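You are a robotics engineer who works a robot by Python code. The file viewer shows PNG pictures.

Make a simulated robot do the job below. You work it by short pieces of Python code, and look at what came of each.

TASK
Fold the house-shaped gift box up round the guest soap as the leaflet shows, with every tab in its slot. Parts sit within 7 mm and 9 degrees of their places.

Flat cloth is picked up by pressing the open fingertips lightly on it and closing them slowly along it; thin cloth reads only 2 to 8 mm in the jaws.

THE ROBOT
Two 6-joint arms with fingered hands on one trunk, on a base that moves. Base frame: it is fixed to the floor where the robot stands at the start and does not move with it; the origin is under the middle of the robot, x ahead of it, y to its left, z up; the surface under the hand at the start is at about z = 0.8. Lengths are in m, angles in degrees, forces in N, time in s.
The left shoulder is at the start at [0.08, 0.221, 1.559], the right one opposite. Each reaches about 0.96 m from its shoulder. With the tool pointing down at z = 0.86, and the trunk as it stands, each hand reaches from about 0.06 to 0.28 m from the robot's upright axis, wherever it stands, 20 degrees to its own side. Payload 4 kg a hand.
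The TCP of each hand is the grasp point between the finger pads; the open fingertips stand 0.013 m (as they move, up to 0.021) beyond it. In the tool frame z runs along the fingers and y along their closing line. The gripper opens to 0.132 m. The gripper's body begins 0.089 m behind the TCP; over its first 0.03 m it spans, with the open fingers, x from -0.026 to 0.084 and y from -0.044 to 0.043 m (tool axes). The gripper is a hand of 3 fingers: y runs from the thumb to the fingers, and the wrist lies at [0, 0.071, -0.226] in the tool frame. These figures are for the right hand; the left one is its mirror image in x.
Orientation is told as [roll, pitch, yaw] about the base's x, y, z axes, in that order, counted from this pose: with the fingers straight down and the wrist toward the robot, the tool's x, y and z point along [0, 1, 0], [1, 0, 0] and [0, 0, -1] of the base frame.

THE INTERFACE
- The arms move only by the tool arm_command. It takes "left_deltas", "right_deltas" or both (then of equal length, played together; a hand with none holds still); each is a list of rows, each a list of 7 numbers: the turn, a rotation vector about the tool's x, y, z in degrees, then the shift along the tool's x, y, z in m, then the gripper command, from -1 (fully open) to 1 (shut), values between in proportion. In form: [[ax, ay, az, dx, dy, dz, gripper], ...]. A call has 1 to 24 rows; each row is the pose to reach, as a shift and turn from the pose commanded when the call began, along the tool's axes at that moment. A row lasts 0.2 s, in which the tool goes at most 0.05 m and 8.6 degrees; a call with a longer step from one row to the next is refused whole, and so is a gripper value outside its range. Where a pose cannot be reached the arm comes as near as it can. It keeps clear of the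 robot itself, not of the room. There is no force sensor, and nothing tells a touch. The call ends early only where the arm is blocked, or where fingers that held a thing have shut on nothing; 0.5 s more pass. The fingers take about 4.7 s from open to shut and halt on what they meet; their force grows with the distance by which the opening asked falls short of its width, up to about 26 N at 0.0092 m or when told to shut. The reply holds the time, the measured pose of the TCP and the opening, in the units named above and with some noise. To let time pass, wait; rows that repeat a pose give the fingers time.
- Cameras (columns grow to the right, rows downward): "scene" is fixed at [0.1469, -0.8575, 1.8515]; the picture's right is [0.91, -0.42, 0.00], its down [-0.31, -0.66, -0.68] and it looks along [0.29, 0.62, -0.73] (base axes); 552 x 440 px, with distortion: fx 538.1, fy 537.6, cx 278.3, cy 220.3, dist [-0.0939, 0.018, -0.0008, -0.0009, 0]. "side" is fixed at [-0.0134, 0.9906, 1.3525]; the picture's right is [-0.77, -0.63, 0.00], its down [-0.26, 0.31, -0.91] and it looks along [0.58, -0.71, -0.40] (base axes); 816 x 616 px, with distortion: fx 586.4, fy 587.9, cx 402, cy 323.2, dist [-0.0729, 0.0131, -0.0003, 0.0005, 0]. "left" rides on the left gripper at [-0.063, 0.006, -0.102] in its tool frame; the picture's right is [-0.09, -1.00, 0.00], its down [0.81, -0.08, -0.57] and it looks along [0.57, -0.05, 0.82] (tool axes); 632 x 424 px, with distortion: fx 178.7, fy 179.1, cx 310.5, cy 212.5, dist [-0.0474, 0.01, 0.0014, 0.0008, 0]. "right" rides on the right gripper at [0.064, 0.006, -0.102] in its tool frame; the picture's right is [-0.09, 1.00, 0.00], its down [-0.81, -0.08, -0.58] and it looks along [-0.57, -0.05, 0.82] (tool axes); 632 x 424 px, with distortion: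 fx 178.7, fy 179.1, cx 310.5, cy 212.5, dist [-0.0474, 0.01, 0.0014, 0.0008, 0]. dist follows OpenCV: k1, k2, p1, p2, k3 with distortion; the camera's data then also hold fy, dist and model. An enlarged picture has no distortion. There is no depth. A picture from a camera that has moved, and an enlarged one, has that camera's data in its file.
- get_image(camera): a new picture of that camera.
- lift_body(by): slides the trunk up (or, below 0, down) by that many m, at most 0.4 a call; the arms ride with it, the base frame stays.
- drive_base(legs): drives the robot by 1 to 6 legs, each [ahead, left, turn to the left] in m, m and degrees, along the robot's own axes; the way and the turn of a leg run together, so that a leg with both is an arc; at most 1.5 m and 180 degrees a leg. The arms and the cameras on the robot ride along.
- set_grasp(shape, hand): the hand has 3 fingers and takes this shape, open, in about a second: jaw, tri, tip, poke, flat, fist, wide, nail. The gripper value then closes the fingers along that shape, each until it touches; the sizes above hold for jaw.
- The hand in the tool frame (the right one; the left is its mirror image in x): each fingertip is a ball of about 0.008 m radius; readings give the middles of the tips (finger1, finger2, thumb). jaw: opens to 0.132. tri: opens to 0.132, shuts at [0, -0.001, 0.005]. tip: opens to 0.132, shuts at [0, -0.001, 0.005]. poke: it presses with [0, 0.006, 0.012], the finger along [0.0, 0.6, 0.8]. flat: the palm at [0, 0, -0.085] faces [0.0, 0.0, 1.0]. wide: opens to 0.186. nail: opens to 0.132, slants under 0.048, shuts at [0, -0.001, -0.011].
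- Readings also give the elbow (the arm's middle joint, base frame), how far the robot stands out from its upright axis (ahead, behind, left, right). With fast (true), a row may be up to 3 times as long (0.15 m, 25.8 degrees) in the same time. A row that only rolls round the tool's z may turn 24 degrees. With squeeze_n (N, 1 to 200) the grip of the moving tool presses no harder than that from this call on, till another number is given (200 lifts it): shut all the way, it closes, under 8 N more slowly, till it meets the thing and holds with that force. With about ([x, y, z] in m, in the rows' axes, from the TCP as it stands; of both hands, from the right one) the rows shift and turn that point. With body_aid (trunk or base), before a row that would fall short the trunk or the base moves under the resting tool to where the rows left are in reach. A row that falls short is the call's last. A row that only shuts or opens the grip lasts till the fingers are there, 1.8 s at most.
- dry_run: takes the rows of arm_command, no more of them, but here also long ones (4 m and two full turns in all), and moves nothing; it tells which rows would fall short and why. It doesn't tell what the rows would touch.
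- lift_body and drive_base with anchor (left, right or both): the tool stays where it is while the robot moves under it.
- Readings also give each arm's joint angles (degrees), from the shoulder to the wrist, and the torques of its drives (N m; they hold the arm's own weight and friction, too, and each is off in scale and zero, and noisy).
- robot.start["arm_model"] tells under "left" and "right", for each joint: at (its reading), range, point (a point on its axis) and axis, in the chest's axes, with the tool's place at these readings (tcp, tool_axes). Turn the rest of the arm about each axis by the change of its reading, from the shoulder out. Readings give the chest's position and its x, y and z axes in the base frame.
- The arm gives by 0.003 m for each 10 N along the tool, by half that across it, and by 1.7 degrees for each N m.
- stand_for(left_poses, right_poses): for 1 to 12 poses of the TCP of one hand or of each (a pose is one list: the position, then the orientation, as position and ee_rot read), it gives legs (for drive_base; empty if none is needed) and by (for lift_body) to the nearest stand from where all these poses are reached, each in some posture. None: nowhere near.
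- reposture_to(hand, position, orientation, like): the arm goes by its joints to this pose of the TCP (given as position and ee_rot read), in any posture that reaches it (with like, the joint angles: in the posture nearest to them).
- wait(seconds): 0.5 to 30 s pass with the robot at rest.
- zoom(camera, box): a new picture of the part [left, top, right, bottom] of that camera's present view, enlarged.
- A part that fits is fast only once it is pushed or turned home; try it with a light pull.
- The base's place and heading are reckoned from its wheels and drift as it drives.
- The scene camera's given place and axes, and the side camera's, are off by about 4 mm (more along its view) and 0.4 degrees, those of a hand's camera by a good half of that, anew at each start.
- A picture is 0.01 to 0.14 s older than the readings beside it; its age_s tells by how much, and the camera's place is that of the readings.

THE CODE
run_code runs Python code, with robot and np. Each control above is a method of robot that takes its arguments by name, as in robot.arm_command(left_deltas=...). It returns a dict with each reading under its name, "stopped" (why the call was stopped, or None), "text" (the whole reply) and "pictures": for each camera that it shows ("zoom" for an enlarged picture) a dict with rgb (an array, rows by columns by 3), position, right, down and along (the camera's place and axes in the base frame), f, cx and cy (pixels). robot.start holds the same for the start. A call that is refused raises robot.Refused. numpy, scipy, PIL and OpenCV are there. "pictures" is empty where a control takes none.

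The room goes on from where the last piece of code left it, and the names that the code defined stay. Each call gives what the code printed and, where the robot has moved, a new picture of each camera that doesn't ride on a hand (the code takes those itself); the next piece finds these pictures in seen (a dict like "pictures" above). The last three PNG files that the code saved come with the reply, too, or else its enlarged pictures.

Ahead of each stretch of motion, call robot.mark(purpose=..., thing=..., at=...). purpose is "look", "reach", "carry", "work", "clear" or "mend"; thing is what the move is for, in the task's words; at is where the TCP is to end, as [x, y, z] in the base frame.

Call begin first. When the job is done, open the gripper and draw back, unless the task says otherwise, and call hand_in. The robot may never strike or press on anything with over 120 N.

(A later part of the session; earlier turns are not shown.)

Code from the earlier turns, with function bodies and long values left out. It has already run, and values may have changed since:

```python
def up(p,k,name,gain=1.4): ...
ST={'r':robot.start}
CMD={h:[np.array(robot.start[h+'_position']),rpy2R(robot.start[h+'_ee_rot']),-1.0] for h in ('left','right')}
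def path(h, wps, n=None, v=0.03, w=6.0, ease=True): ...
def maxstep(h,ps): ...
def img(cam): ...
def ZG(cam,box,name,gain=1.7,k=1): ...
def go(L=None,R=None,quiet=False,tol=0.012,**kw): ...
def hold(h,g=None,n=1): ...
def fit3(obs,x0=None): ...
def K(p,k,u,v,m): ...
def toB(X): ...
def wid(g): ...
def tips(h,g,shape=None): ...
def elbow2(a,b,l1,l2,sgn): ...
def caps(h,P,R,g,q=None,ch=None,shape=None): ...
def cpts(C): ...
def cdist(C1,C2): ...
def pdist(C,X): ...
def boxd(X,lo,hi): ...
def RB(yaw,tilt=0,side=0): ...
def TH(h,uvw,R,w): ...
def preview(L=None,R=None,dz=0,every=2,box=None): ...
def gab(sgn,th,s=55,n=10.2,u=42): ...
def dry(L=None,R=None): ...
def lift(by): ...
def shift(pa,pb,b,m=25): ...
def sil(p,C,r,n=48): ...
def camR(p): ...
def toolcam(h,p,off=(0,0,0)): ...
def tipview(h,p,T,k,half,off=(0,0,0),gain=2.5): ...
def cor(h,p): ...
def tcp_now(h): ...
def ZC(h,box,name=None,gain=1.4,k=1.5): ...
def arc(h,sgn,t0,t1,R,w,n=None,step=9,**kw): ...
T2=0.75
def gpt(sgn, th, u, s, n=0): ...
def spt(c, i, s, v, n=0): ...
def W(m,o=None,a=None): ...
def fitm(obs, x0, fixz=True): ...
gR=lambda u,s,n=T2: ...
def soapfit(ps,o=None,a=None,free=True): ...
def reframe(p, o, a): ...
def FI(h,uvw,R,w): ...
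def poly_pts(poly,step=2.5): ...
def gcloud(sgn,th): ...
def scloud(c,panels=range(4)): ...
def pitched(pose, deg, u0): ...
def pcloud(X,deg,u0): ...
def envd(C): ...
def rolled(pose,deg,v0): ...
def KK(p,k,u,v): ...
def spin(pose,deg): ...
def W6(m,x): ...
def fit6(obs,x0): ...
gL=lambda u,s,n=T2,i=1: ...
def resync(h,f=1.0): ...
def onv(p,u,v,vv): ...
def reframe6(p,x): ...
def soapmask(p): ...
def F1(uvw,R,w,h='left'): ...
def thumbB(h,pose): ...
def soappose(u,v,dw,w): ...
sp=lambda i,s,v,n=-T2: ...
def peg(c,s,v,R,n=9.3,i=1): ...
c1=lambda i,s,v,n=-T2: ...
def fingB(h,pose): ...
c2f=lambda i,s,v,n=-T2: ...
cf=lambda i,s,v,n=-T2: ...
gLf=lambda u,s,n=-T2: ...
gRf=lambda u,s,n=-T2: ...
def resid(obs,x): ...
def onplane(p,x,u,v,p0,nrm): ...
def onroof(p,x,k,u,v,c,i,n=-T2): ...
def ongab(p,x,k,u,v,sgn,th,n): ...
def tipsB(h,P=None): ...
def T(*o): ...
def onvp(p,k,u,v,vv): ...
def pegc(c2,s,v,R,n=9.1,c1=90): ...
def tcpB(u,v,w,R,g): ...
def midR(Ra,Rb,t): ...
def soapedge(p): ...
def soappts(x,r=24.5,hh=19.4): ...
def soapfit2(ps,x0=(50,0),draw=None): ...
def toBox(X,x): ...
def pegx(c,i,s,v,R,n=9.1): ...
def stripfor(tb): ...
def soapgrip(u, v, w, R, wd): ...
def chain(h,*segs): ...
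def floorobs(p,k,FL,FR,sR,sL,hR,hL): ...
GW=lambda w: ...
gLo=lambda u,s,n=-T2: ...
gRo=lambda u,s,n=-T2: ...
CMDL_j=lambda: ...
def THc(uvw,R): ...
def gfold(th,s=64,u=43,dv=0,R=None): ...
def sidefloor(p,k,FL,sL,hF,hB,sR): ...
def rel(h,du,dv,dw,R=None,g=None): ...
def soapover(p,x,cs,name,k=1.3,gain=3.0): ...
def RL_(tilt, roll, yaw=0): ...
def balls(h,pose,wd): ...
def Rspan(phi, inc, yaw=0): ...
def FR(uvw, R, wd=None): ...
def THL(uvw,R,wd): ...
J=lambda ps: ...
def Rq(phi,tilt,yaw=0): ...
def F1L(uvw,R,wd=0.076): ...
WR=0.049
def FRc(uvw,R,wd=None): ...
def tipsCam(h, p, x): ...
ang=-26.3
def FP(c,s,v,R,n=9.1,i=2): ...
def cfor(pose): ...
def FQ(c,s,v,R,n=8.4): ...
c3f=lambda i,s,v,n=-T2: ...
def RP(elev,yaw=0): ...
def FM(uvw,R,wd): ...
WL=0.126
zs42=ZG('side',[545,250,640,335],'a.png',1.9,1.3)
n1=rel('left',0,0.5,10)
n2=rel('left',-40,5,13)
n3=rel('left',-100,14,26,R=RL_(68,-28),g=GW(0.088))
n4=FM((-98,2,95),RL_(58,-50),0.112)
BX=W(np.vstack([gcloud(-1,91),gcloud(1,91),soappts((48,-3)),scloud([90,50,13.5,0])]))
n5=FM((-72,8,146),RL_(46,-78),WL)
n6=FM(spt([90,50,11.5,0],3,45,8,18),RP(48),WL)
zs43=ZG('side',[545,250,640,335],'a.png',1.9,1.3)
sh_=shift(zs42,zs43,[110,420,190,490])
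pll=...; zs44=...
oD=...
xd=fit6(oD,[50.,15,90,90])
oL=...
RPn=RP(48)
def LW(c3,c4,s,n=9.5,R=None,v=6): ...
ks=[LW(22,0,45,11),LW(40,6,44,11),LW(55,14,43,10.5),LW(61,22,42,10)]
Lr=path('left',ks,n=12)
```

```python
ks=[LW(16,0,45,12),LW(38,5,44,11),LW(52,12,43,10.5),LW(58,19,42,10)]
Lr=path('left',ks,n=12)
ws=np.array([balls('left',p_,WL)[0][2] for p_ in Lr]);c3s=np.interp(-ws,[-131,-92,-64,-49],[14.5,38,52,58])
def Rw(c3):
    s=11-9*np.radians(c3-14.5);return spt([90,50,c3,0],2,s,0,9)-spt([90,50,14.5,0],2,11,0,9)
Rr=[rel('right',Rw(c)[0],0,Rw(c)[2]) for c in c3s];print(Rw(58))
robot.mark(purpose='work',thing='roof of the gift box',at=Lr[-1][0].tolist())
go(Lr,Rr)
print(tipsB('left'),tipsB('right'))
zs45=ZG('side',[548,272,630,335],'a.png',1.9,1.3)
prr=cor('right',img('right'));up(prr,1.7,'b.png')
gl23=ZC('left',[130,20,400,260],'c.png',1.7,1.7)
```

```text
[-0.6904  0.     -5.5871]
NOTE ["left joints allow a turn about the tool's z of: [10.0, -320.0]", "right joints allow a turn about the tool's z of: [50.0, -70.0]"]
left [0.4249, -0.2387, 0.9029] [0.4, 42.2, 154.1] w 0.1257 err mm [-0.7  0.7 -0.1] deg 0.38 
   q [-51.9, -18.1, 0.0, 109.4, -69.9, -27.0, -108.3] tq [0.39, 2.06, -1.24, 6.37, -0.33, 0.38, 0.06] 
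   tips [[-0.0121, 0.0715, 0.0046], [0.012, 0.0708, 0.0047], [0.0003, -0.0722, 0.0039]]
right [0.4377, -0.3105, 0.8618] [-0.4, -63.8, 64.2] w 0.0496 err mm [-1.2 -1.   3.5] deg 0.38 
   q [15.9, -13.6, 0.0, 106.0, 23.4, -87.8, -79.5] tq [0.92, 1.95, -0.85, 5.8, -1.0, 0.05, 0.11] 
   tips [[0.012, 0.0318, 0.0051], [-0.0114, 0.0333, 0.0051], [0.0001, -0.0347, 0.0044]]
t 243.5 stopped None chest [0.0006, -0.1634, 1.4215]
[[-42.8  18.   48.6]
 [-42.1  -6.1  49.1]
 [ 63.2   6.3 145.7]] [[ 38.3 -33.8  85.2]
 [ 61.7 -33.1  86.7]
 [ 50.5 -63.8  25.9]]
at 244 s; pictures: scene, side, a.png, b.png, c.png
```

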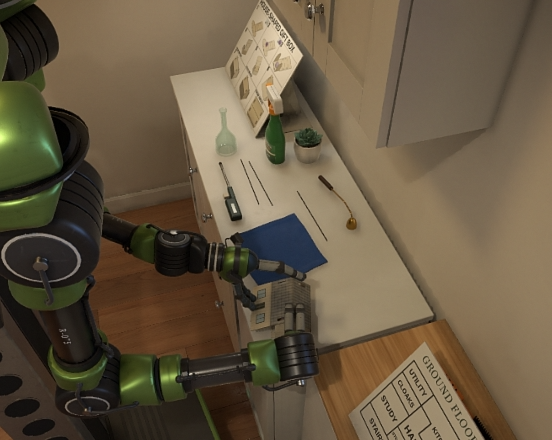

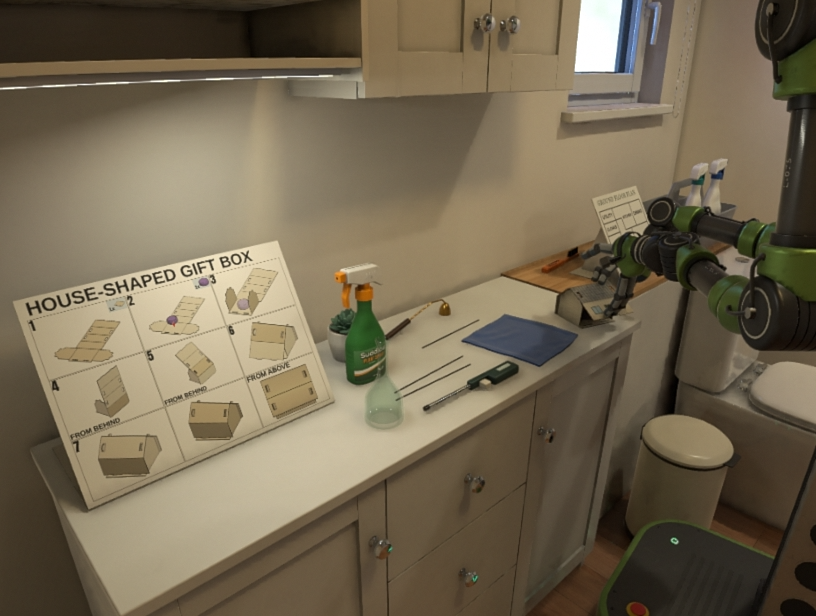

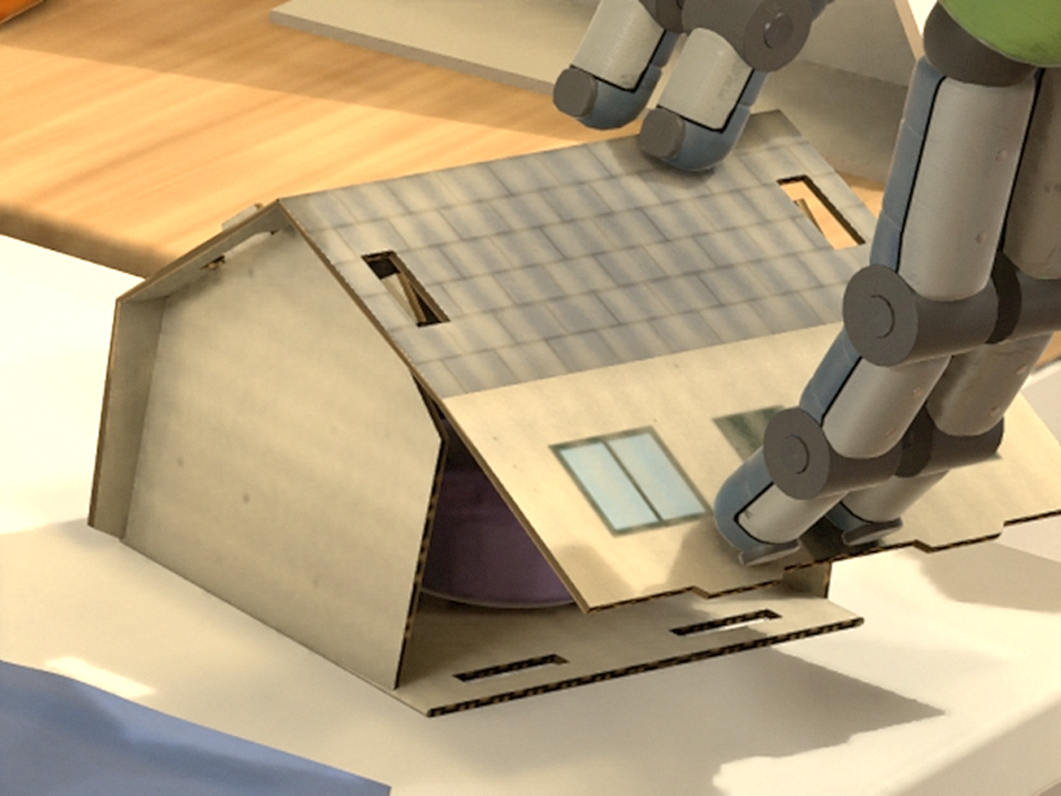

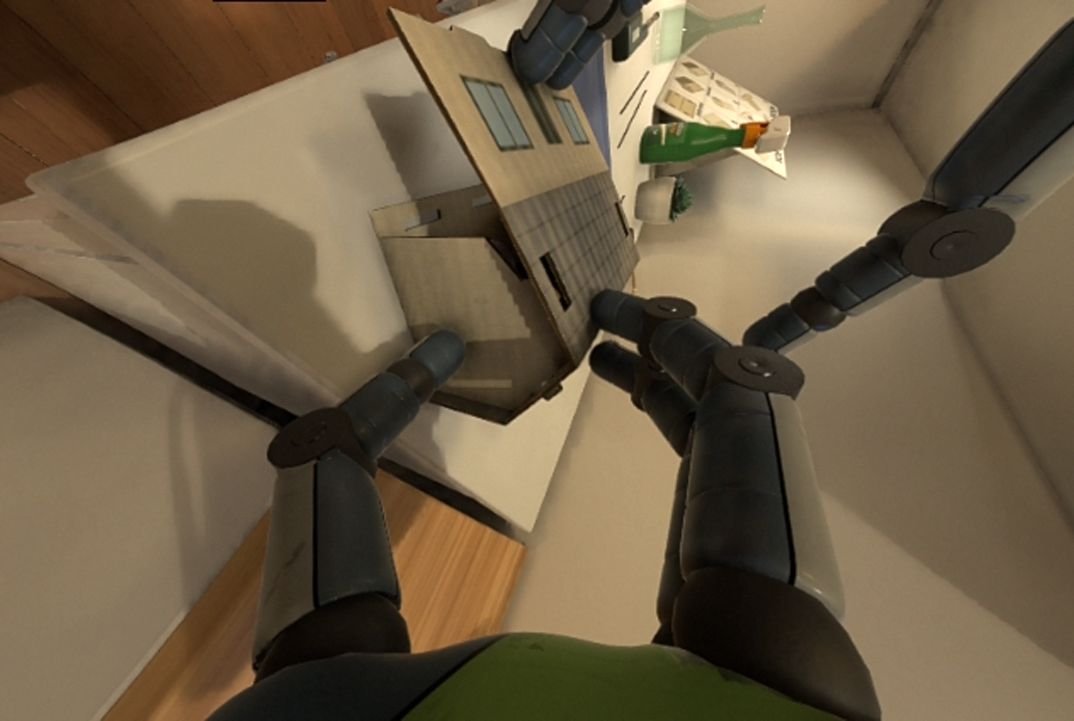

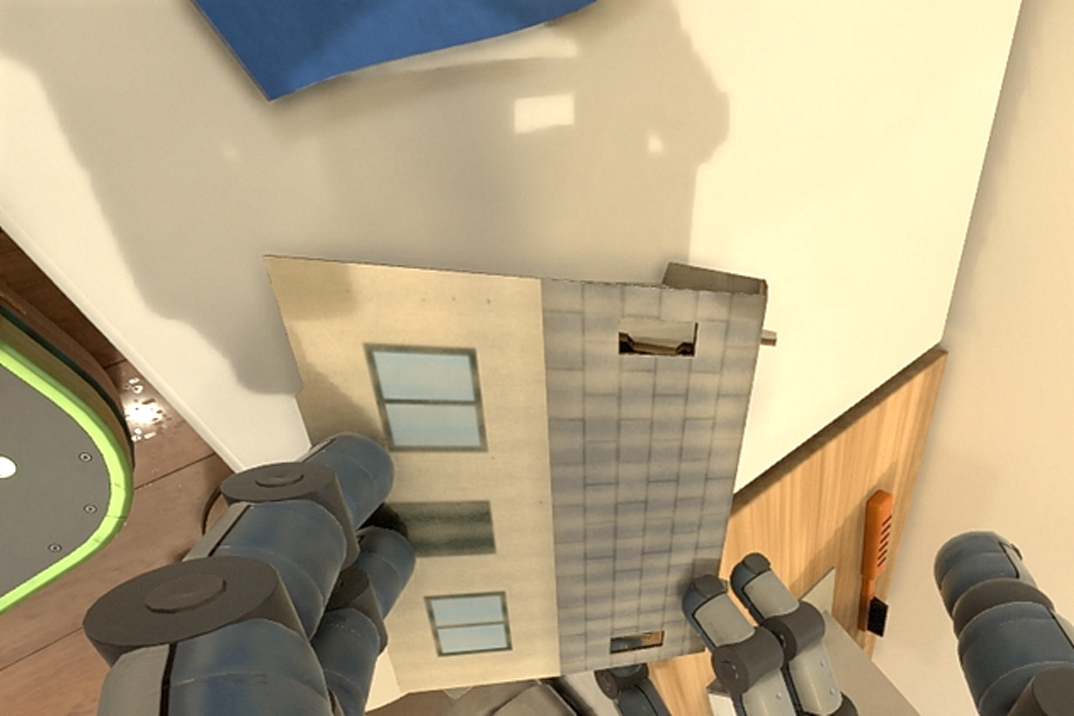

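```python
c4f=lambda i,s,v,n=T2:(lambda x:spt([90,x[0],x[1],x[4]],i,s,v,n))
oD=sidefloor(zs45,1.3,(429,711),(511,667),(394,688),(123,539),(670,631))+[K(zs45,1.3,863,619,(0,-50,0)),K(zs45,1.3,440,442,gLf(9.2,48.5,T2)),K(zs45,1.3,116,300,c4f(1,0,57.6)),K(zs45,1.3,279,199,c4f(2,0,57.6)),K(zs45,1.3,778,110,c4f(2,0,-57.6)),K(zs45,1.3,443,398,c4f(3,0,57.6)),K(zs45,1.3,589,607,c4f(3,48.7,57.6)),K(zs45,1.3,405,288,c4f(2,26,47.7)),K(zs45,1.3,822,212,c4f(2,26,-47.7)),K(zs45,1.3,1003,520,c4f(3,48.7,-35))]
xd=fit6(oD,[50.,65,90,90,5]);resid(oD,xd)
oL=[K(gl23,1.7,264,256,c4f(3,48.7,57.6)),K(gl23,1.7,541,279,c4f(3,0,57.6)),K(gl23,1.7,763,295,c4f(2,0,57.6)),K(gl23,1.7,658,338,c4f(2,26,47.7)),K(gl23,1.7,637,642,c4f(2,26,-47.7)),K(gl23,1.7,559,674,c4f(3,0,-57.6)),K(gl23,1.7,400,694,c4f(3,48.7,-57.6)),K(gl23,1.7,669,263,(87,57.6,1.5)),K(gl23,1.7,766,281,c4f(1,0,57.6))]
xl=fitm(oL,[50.,65,90,90,5]);print(tipsCam('left',gl23,np.r_[toB(xl[:3]/1000),0,0,xl[3]-ang]))
gl24=ZC('left',[268,112,345,165],'a.png',2.0,1.5)
gr15=ZC('right',[275,120,380,250],'b.png',2.2,1.7)
```

```text
dO [-6.4  1.2  7.4] roll,pitch,yaw [ 0.   0.2 -0.2] par [50.5 63.2 93.9 90.   5.2] res 2.2
[ 1.1 -1.7] [0.6 2. ] [-0.5  1.9] [1.2 1. ] [-1.8 -0.3] [-0.1 -1.3] [0.  0.2] [ 0.6 -2.2] [0.  0.1] [0.6 0.4] [-1.4 -1.6] [0.9 0.1] [-0.7  0.5] [-1.1 -0.2] [0.7 1. ] 
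dO [ 0.6 -3.2 -0.6] ang -26.56 par [51.2 61.3 90.  90.   5.1] res 1.1
[[-43.2  20.3  49.5]
 [-42.4  -3.8  50. ]
 [ 62.9   9.1 146.6]]
at 244 s; pictures: a.png, b.png
```

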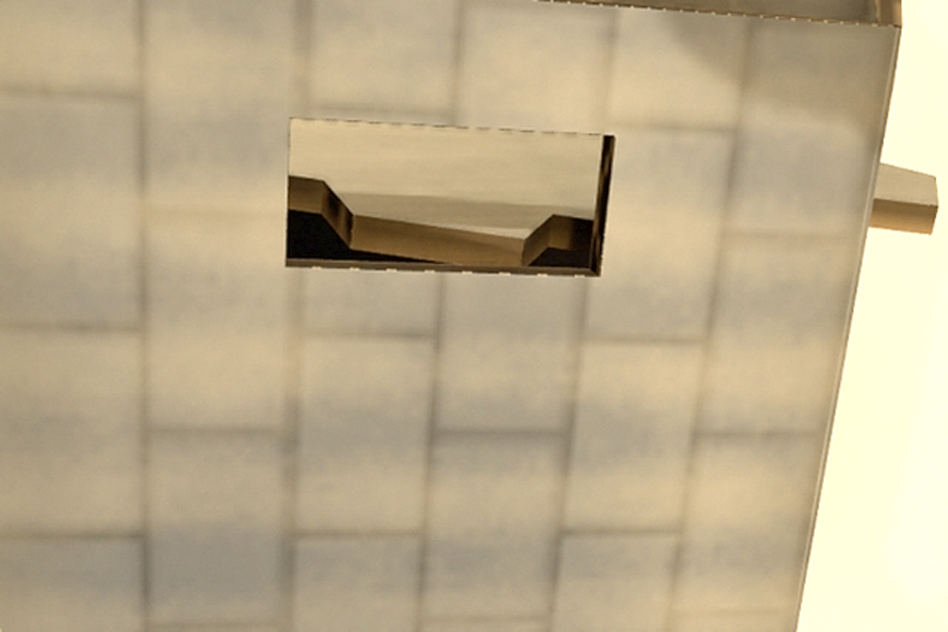

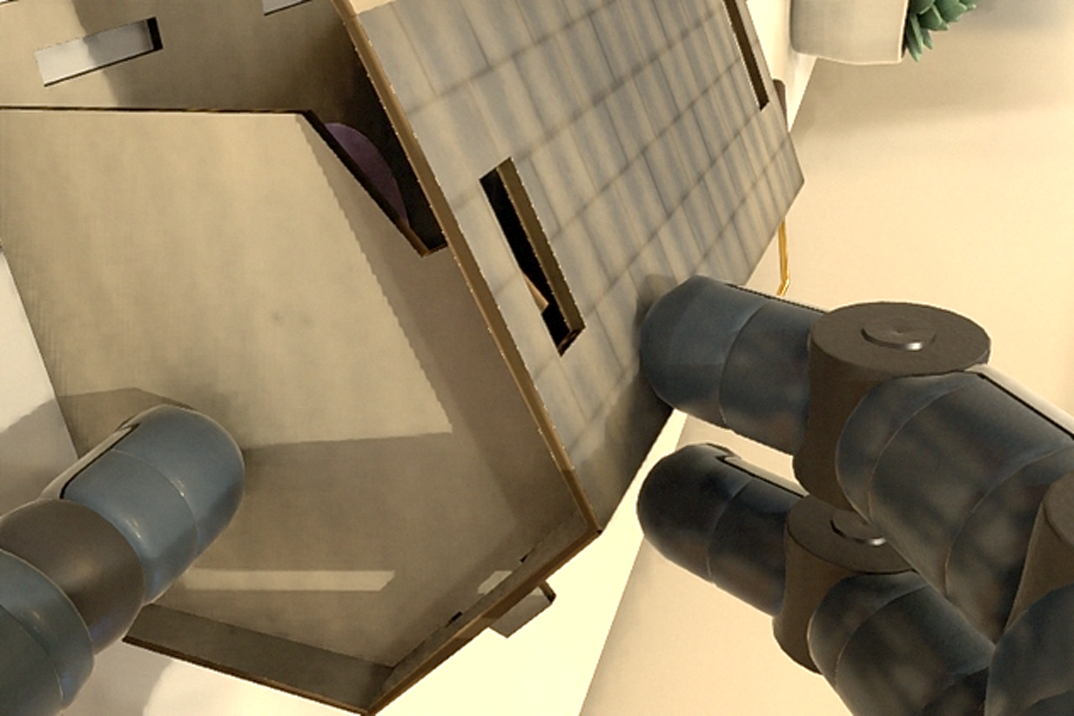

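```python
cmL=balls('left',CMD['left'],WL)[:2].mean(0);EL=np.array([-42.8,8.2,49.7])-cmL;print(cmL,EL)
def LW(c3,c4,s,n=8.7,R=None): return FM(spt([90,50.5,c3,c4],3,s,8.2,n)-EL,RPn if R is None else R,WL)
print(spt([90,50.5,62.3,5],3,43.6,8.2,8.7))
Lr=path('left',[LW(62.5,14,42.3),LW(62.5,24,41)],n=5)
robot.mark(purpose='work',thing='front wall of the gift box',at=Lr[-1][0].tolist())
go(L=Lr)
print(tipsB('left'),tipsB('right'))
zs46=ZG('side',[548,272,630,335],'a.png',1.9,1.3)
gl25=ZC('left',[130,20,400,260],'b.png',1.7,1.7)
gr16=ZC('right',[190,0,400,260],'c.png',2.0,1.7)
```

```text
[-41.3   6.   49. ] [-1.5  2.2  0.7]
[-43.1786   8.2     49.2621]
NOTE ["left joints allow a turn about the tool's z of: [10.0, -320.0]"]
left [0.4321, -0.2427, 0.8923] [0.3, 42.0, 153.9] w 0.1248 err mm [-0.7  0.2  1.3] deg 0.22 
   q [-51.3, -16.8, 0.0, 106.5, -72.2, -25.9, -105.8] tq [0.8, 1.58, -0.01, 4.92, -0.42, 0.43, 0.27] 
   tips [[-0.0121, 0.0715, 0.0046], [0.012, 0.0708, 0.0047], [0.0003, -0.0722, 0.0039]]
t 245.0 stopped None chest [0.0005, -0.1634, 1.4215]
[[-34.7  17.8  38.2]
 [-34.1  -6.3  38.7]
 [ 71.6   5.8 134.9]] [[ 38.4 -34.   85.1]
 [ 61.8 -33.3  86.6]
 [ 50.5 -64.   25.8]]
at 245 s; pictures: scene, side, a.png, b.png, c.png
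```

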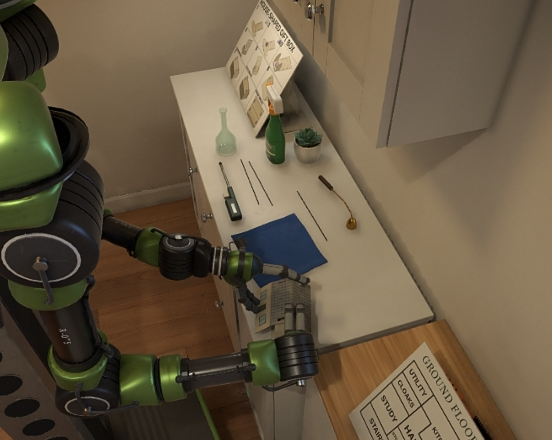

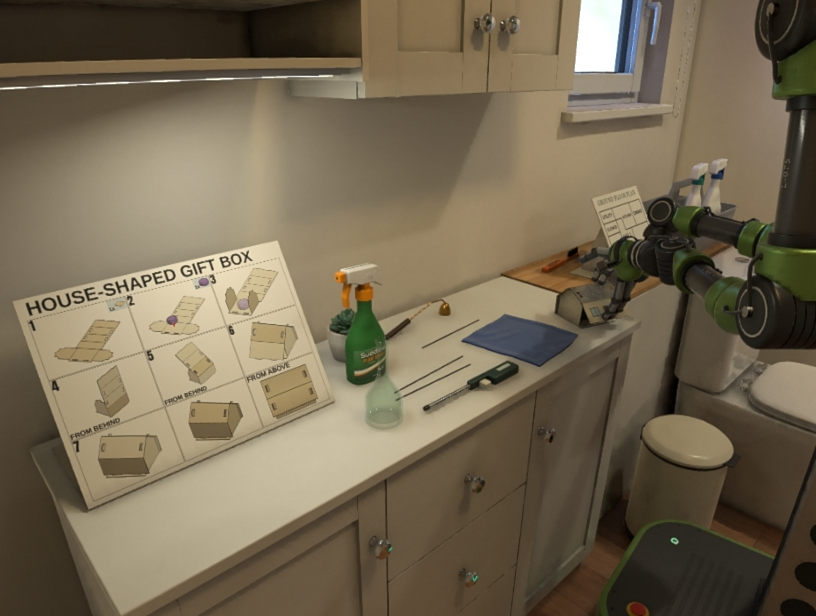

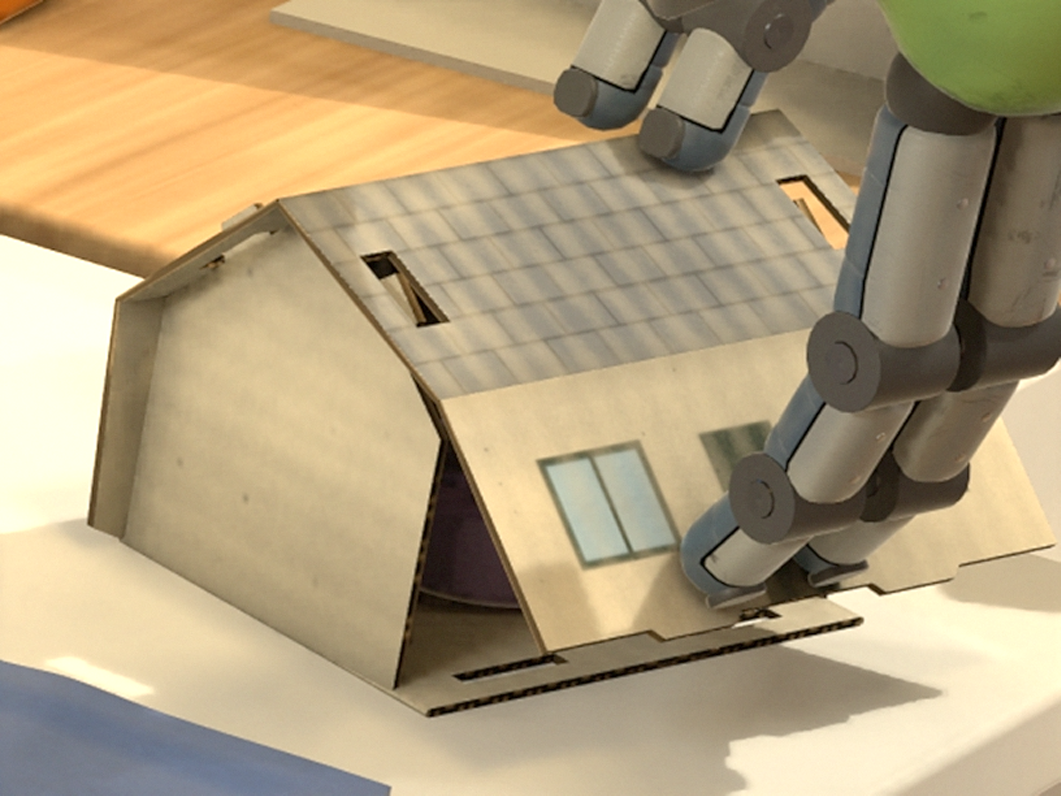

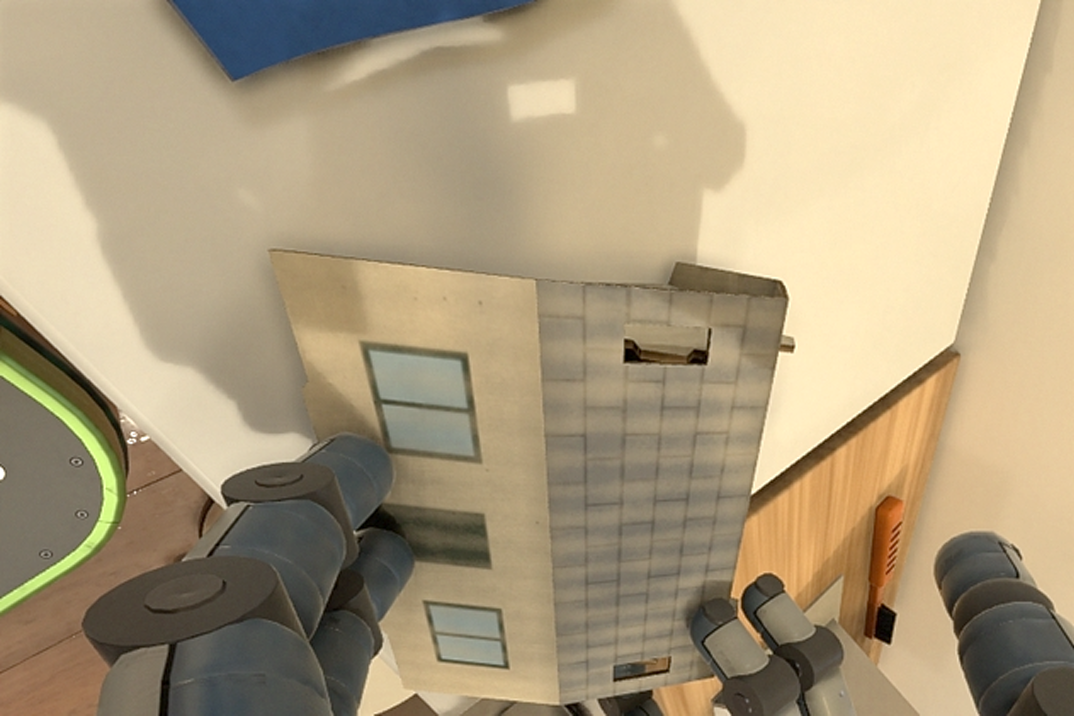

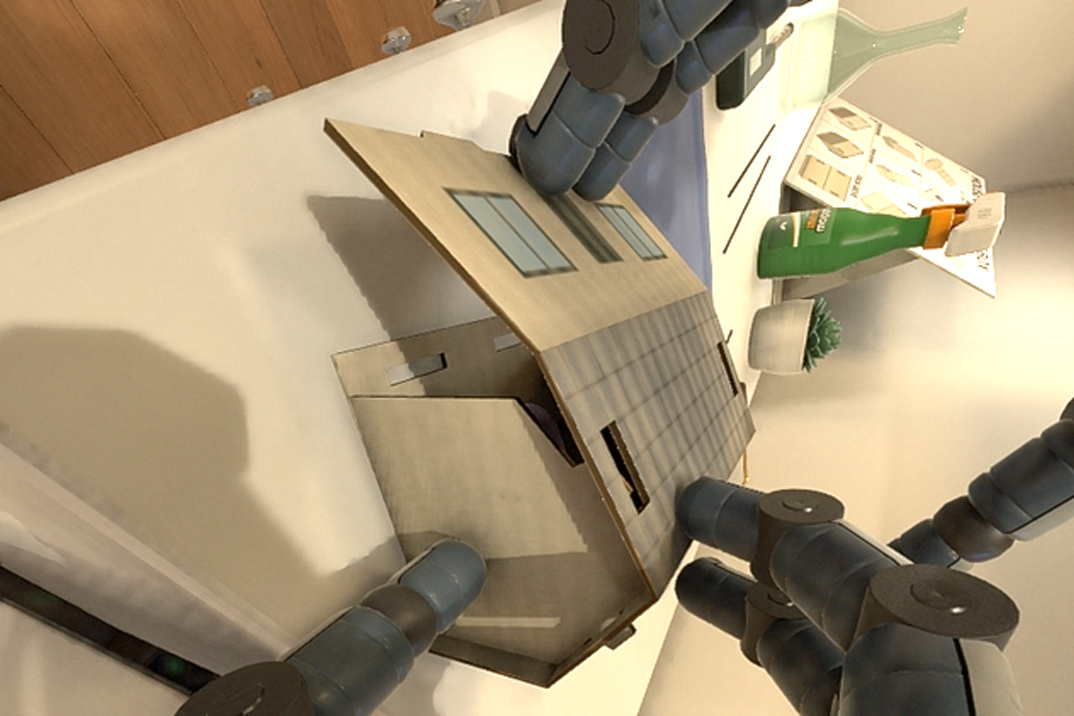

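```python
EL=EL+[-0.3,0,1.0]
Lr=path('left',[LW(63,40,38.5),LW(63,58,36),LW(63,74,33.7)],n=9)
print(balls('left',Lr[-1],WL)[0])
robot.mark(purpose='work',thing='front wall of the gift box',at=Lr[-1][0].tolist())
go(L=Lr)
print(tipsB('left'),tipsB('right'))
zs47=ZG('side',[548,272,630,335],'a.png',1.9,1.3)
gl26=ZC('left',[130,20,400,260],'b.png',1.7,1.7)
gr17=ZC('right',[190,60,400,260],'c.png',2.0,1.7)
```

```text
[-2.7 18.  25.1]
NOTE ["left joints allow a turn about the tool's z of: [10.0, -320.0]"]
left [0.4596, -0.2567, 0.8781] [0.5, 42.0, 153.9] w 0.1254 err mm [-0.6 -0.2 -1. ] deg 0.4 
   q [-48.8, -12.2, 0.0, 100.5, -73.7, -23.1, -104.1] tq [0.52, 4.12, -0.8, 6.86, -0.38, 0.58, 0.22] 
   tips [[-0.0121, 0.0715, 0.0046], [0.012, 0.0708, 0.0047], [0.0003, -0.0722, 0.0039]]
t 247.5 stopped None chest [0.0009, -0.1636, 1.4215]
[[ -3.8  17.4  24. ]
 [ -3.3  -6.7  24.5]
 [102.5   5.4 120.7]] [[ 38.8 -33.9  85.7]
 [ 62.4 -33.4  86.1]
 [ 51.  -64.1  25.4]]
at 247 s; pictures: scene, side, a.png, b.png, c.png
```

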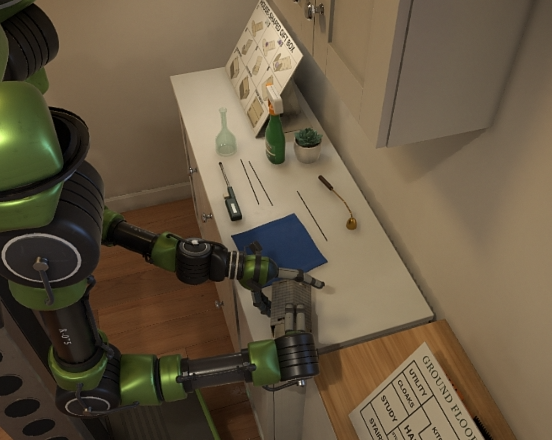

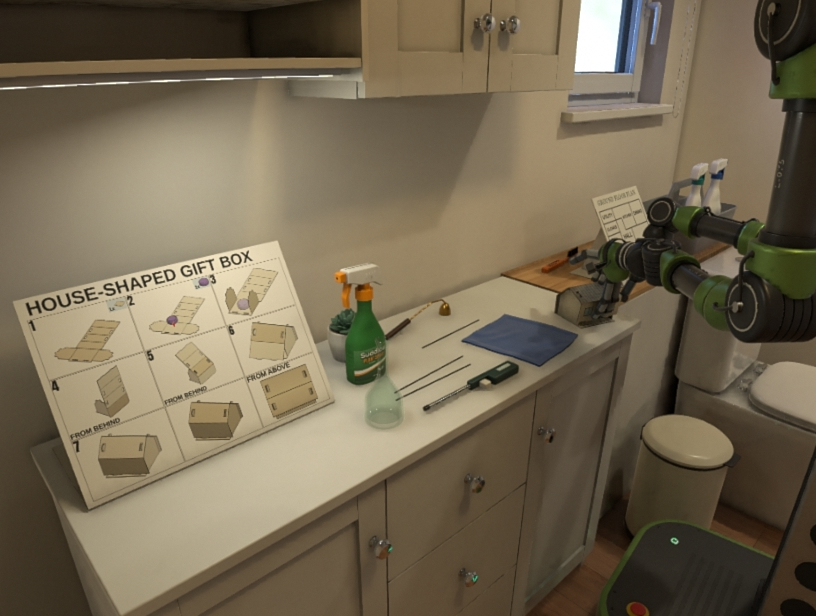

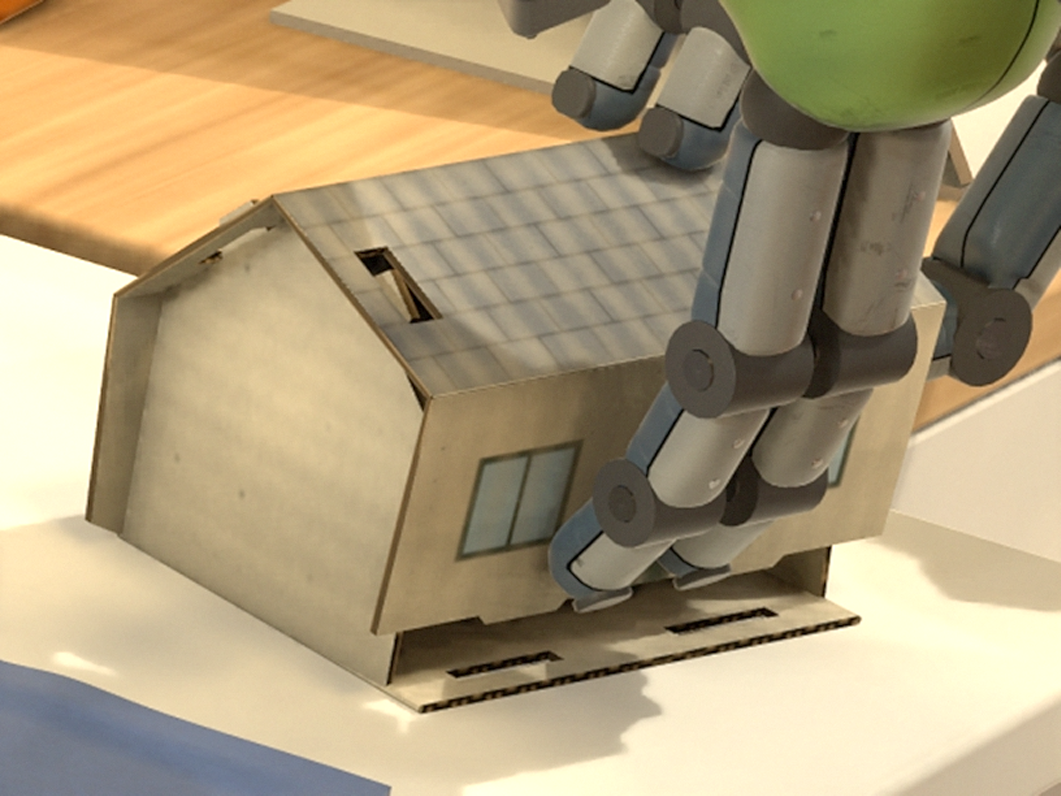

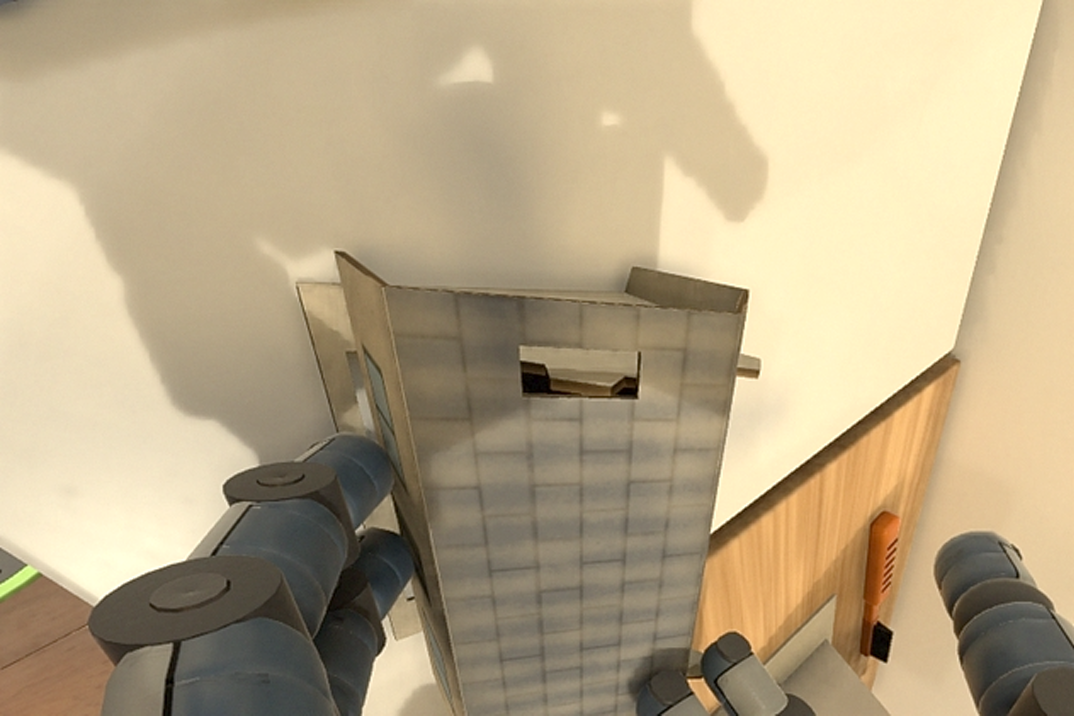

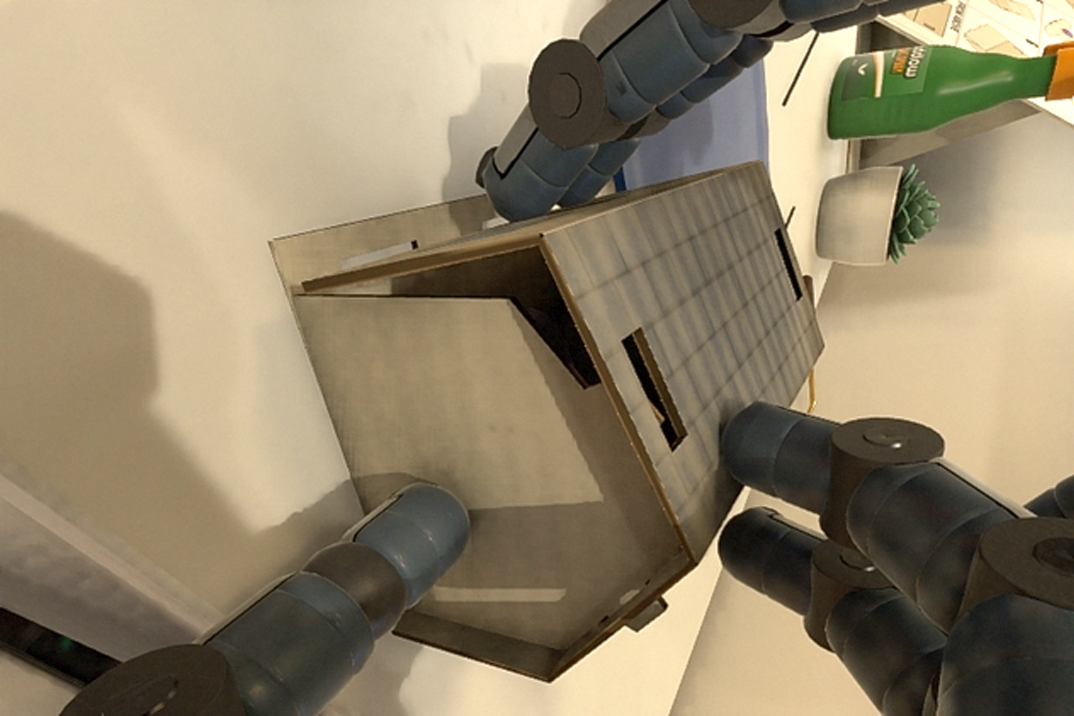

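```python
c5f=lambda i,s,v,n=T2:(lambda x:spt([x[5],x[0],x[1],x[4]],i,s,v,n))
oD=sidefloor(zs47,1.3,(421,707),(504,664),(386,684),(119,536),(665,629))+[K(zs47,1.3,860,617,(0,-50,0)),K(zs47,1.3,112,295,c5f(1,0,57.6)),K(zs47,1.3,272,194,c5f(2,0,57.6)),K(zs47,1.3,432,396,c5f(3,0,57.6)),K(zs47,1.3,947,303,c5f(3,0,-57.6)),K(zs47,1.3,378,635,c5f(3,48.7,57.6)),K(zs47,1.3,884,534,c5f(3,48.7,-57.6)),K(zs47,1.3,398,284,c5f(2,26,47.7))]
xd=fit6(oD,[50.,65,90,90,70,90]);resid(oD,xd);print('tip',spt([xd[11],xd[6],xd[7],xd[10]],3,51,0))
oR=[K(gr17,1.7,272,243,(0,-50,0)),K(gr17,1.7,291,296,(9.2,-50.7,0)),K(gr17,1.7,510,298,(lambda x:gpt(-1,x[3],9.2,48.5,T2))),K(gr17,1.7,583,390,(lambda x:gpt(-1,x[3],23,60,T2))),K(gr17,1.7,301,282,c5f(3,48.7,-57.6)),K(gr17,1.7,544,234,c5f(3,0,-57.6)),K(gr17,1.7,764,161,c5f(3,0,57.6)),K(gr17,1.7,698,566,c5f(2,0,-57.6)),K(gr17,1.7,824,345,c5f(2,0,57.6)),K(gr17,1.7,552,683,c5f(1,0,-57.6)),K(gr17,1.7,654,389,c5f(2,26,-47.7)),K(gr17,1.7,416,240,(5.5,-13,0))]
xr=fit6(oR,[50.,65,90,90,70,90]);resid(oR,xr);print('tip',spt([xr[11],xr[6],xr[7],xr[10]],3,51,0));print(tipsCam('right',gr17,xr))
gl27=ZC('left',[236,122,342,175],'a.png',2.0,1.7)
zs48=ZG('side',[562,283,592,303],'b.png',1.9,1.0)
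```

```text
dO [-8.4  4.6  9.4] roll,pitch,yaw [ 0.   0.5 -1. ] par [   49.9    63.2 -1249.9  -770.4    74.     90.6] res 1.9
[ 0.3 -1.9] [0.6 1.7] [-1.   1.8] [0.8 0.8] [-1.4 -0.6] [ 0.3 -0.9] [ 0.8 -1. ] [0.4 0.2] [ 1.  -0.3] [ 0.3 -1.3] [-0.7  0.4] [-0.5  1.2] [-0.8 -0.1] 
tip [ 6.072  0.    10.592]
dO [-0.1 -4.5  0.3] roll,pitch,yaw [ 0.2  0.1 -0.6] par [ 49.9  63.  -99.7  93.1  74.1  90.6] res 1.9
[ 1.5 -0.5] [-0.6  0.5] [-0.4  1. ] [-0.  -1.1] [ 0. -0.] [-0.6 -0.6] [-0.8 -1.1] [-0.1 -1.1] [0.2 0.8] [-0.6  0.6] [1.2 1.9] [-0.1 -0.2] 
tip [ 6.0147  0.     10.7371]
[[ 37.3 -28.   85.3]
 [ 60.9 -27.2  85.8]
 [ 49.9 -58.3  25.2]]
at 247 s; pictures: a.png, b.png
```

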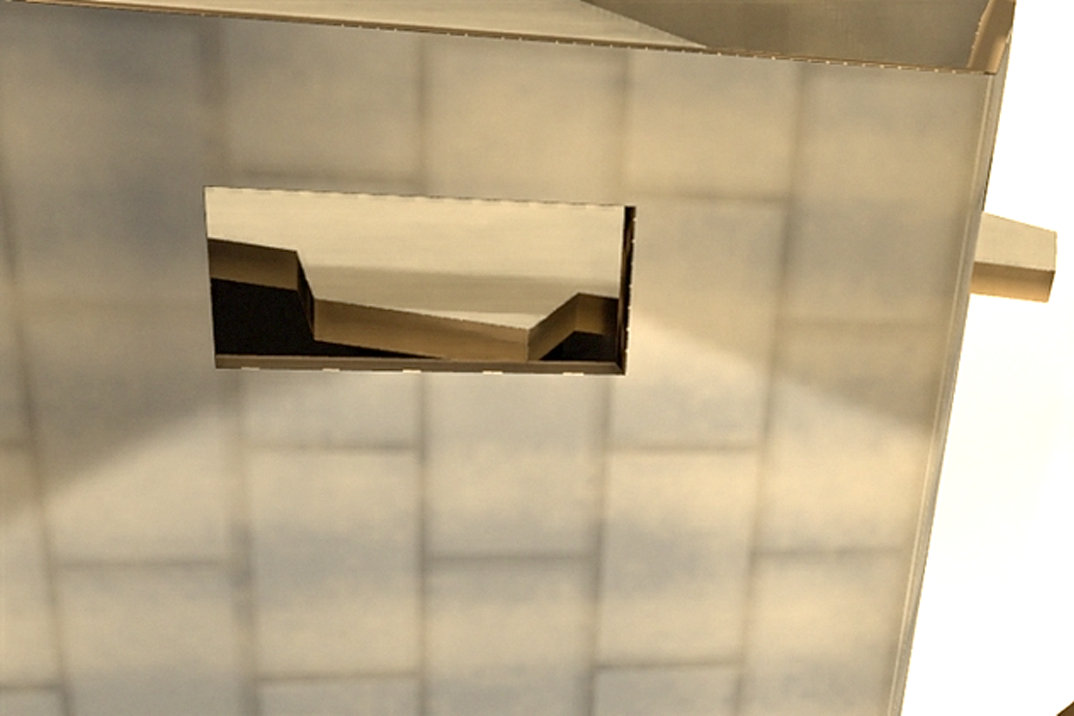

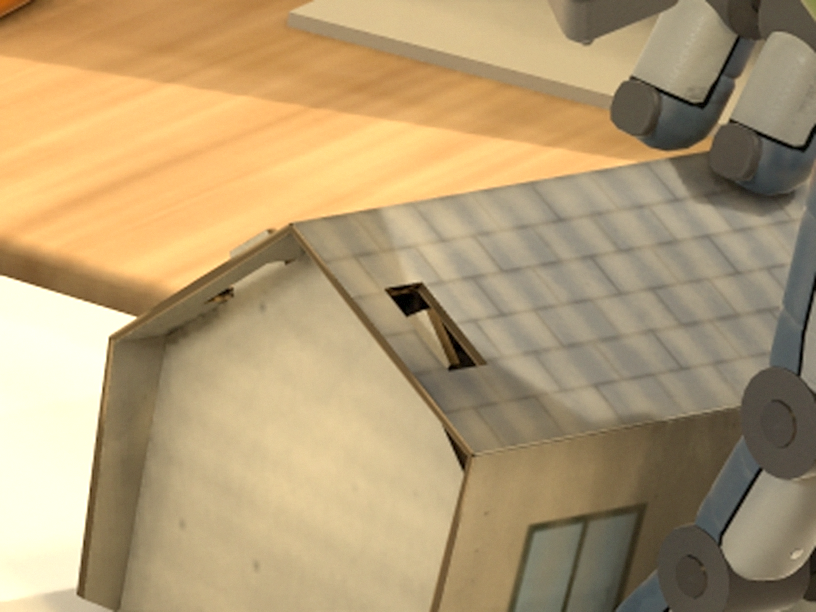

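```python
cmR=balls('right',CMD['right'],WR)[1];print(cmR)
def dR(c3,s,n=7.0): return spt([90,50,c3,0],2,s,0,n)-spt([90,50,63,0],2,8.1,0,7.0)
def RR(c3,s,phi,dz=0,tilt=63.5): return FR(cmR+dR(c3,s)+[0,0,dz],Rq(phi,tilt))
Rr=path('right',[RR(63,14,97,1.5),RR(63,29,115,1.0),RR(63,29.5,117,-3.5)],n=8)
print([balls('right',p_,WR).tolist() for p_ in Rr[-1:]])
Ls=path('left',[rel('left',2.6,0,-0.8)],n=2);Lr=Ls+[Ls[-1]]*6
preview(J(Lr),Rr,every=2);dry(Lr,Rr)
```

```text
[ 39.1 -32.   82.4]
[[[40.8, -32.0, 81.4], [19.4, -32.0, 70.5], [56.5, -62.1, 24.2]]]
0 L[ 101.  -72.  -23. -106.] e0 R[106.  23. -87. -79.] e0 LR(48, fingm, fing) L((17.7), fing, counter) R((16.9), thumb, counter) sign118
2 L[ 100.  -72.  -23. -106.] e0 R[109.  21. -78. -82.] e0 LR(41, fingm, fing) L((17.3), fing, counter) R((18.0), thumb, counter) sign125
4 L[ 100.  -72.  -23. -106.] e0 R[111.  20. -68. -84.] e0 LR(34, fingm, fing) L((17.3), fing, counter) R((19.0), thumb, counter) sign132
6 L[ 100.  -72.  -23. -106.] e0 R[111.  19. -58. -87.] e0 LR(30, fingm, fing) L((17.3), fing, counter) R((19.5), thumb, counter) sign137
7 L[ 100.  -72.  -23. -106.] e0 R[111.  19. -56. -87.] e0 LR(28, fingm, fing) L((17.3), fing, counter) R((16.7), thumb, counter) sign136
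at 247 s; pictures: scene, side
```

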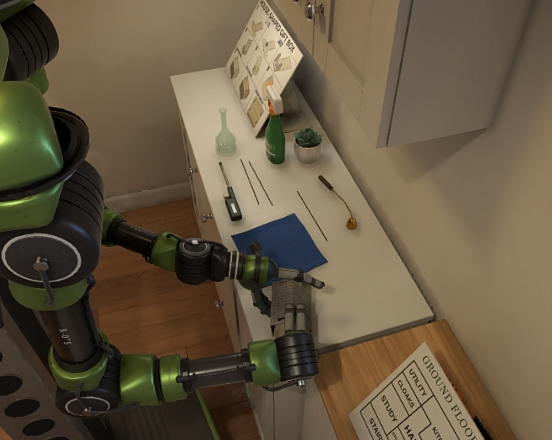

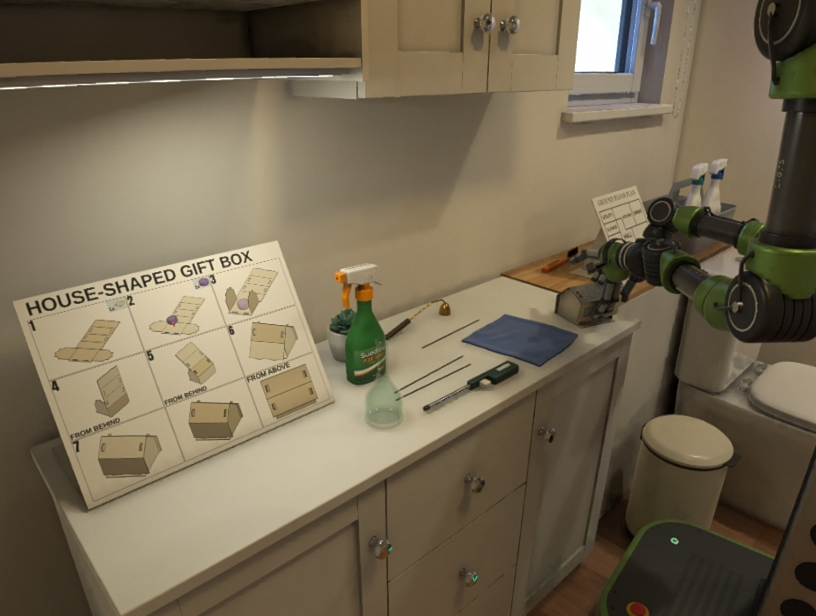

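```python
Rr=path('right',[RR(63,14,99,1.5),RR(63,24.5,114,1.0),RR(63,25,116,-3.5)],n=8)
dry(Lr,Rr)
robot.mark(purpose='work',thing='roof of the gift box',at=Rr[-1][0].tolist())
go(Lr,Rr)
print(tipsB('left'),tipsB('right'))
zs49=ZG('side',[548,272,630,335],'a.png',1.9,1.3)
gl28=ZC('left',[236,122,342,175],'b.png',2.0,1.7)
gr18=ZC('right',[190,60,400,260],'c.png',2.0,1.7)
```

```text
NOTE ["left joints allow a turn about the tool's z of: [10.0, -320.0]", "right joints allow a turn about the tool's z of: [250.0, -40.0]"]
left [0.4618, -0.2587, 0.8775] [0.3, 42.1, 153.9] w 0.1252 err mm [-0.8 -1.1 -0.8] deg 0.24 
   q [-48.6, -11.8, 0.0, 100.0, -73.8, -22.8, -104.0] tq [0.89, 4.2, -1.05, 7.45, -0.32, 0.37, 0.12] 
   tips [[-0.0121, 0.0715, 0.0046], [0.012, 0.0708, 0.0047], [0.0003, -0.0722, 0.0039]]
right [0.436, -0.3084, 0.8614] [-47.9, -54.1, 105.4] w 0.0506 err mm [ 1.5 -1.1  5.2] deg 0.6 
   q [12.4, -24.3, 0.0, 111.0, 20.6, -57.8, -87.8] tq [-0.86, -3.3, -1.41, 4.22, -1.23, -0.71, -0.5] 
   tips [[0.0113, 0.0341, 0.005], [-0.0126, 0.0336, 0.0049], [0.0001, -0.0347, 0.0044]]
t 249.8 stopped None chest [0.0004, -0.1638, 1.4215]
[[ -0.9  16.6  23.3]
 [ -0.3  -7.5  23.8]
 [105.3   4.6 120.2]] [[ 25.5 -31.8  79.3]
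 [ 47.2 -32.2  89.4]
 [ 62.3 -62.5  28.7]]
at 250 s; pictures: scene, side, a.png, b.png, c.png
```

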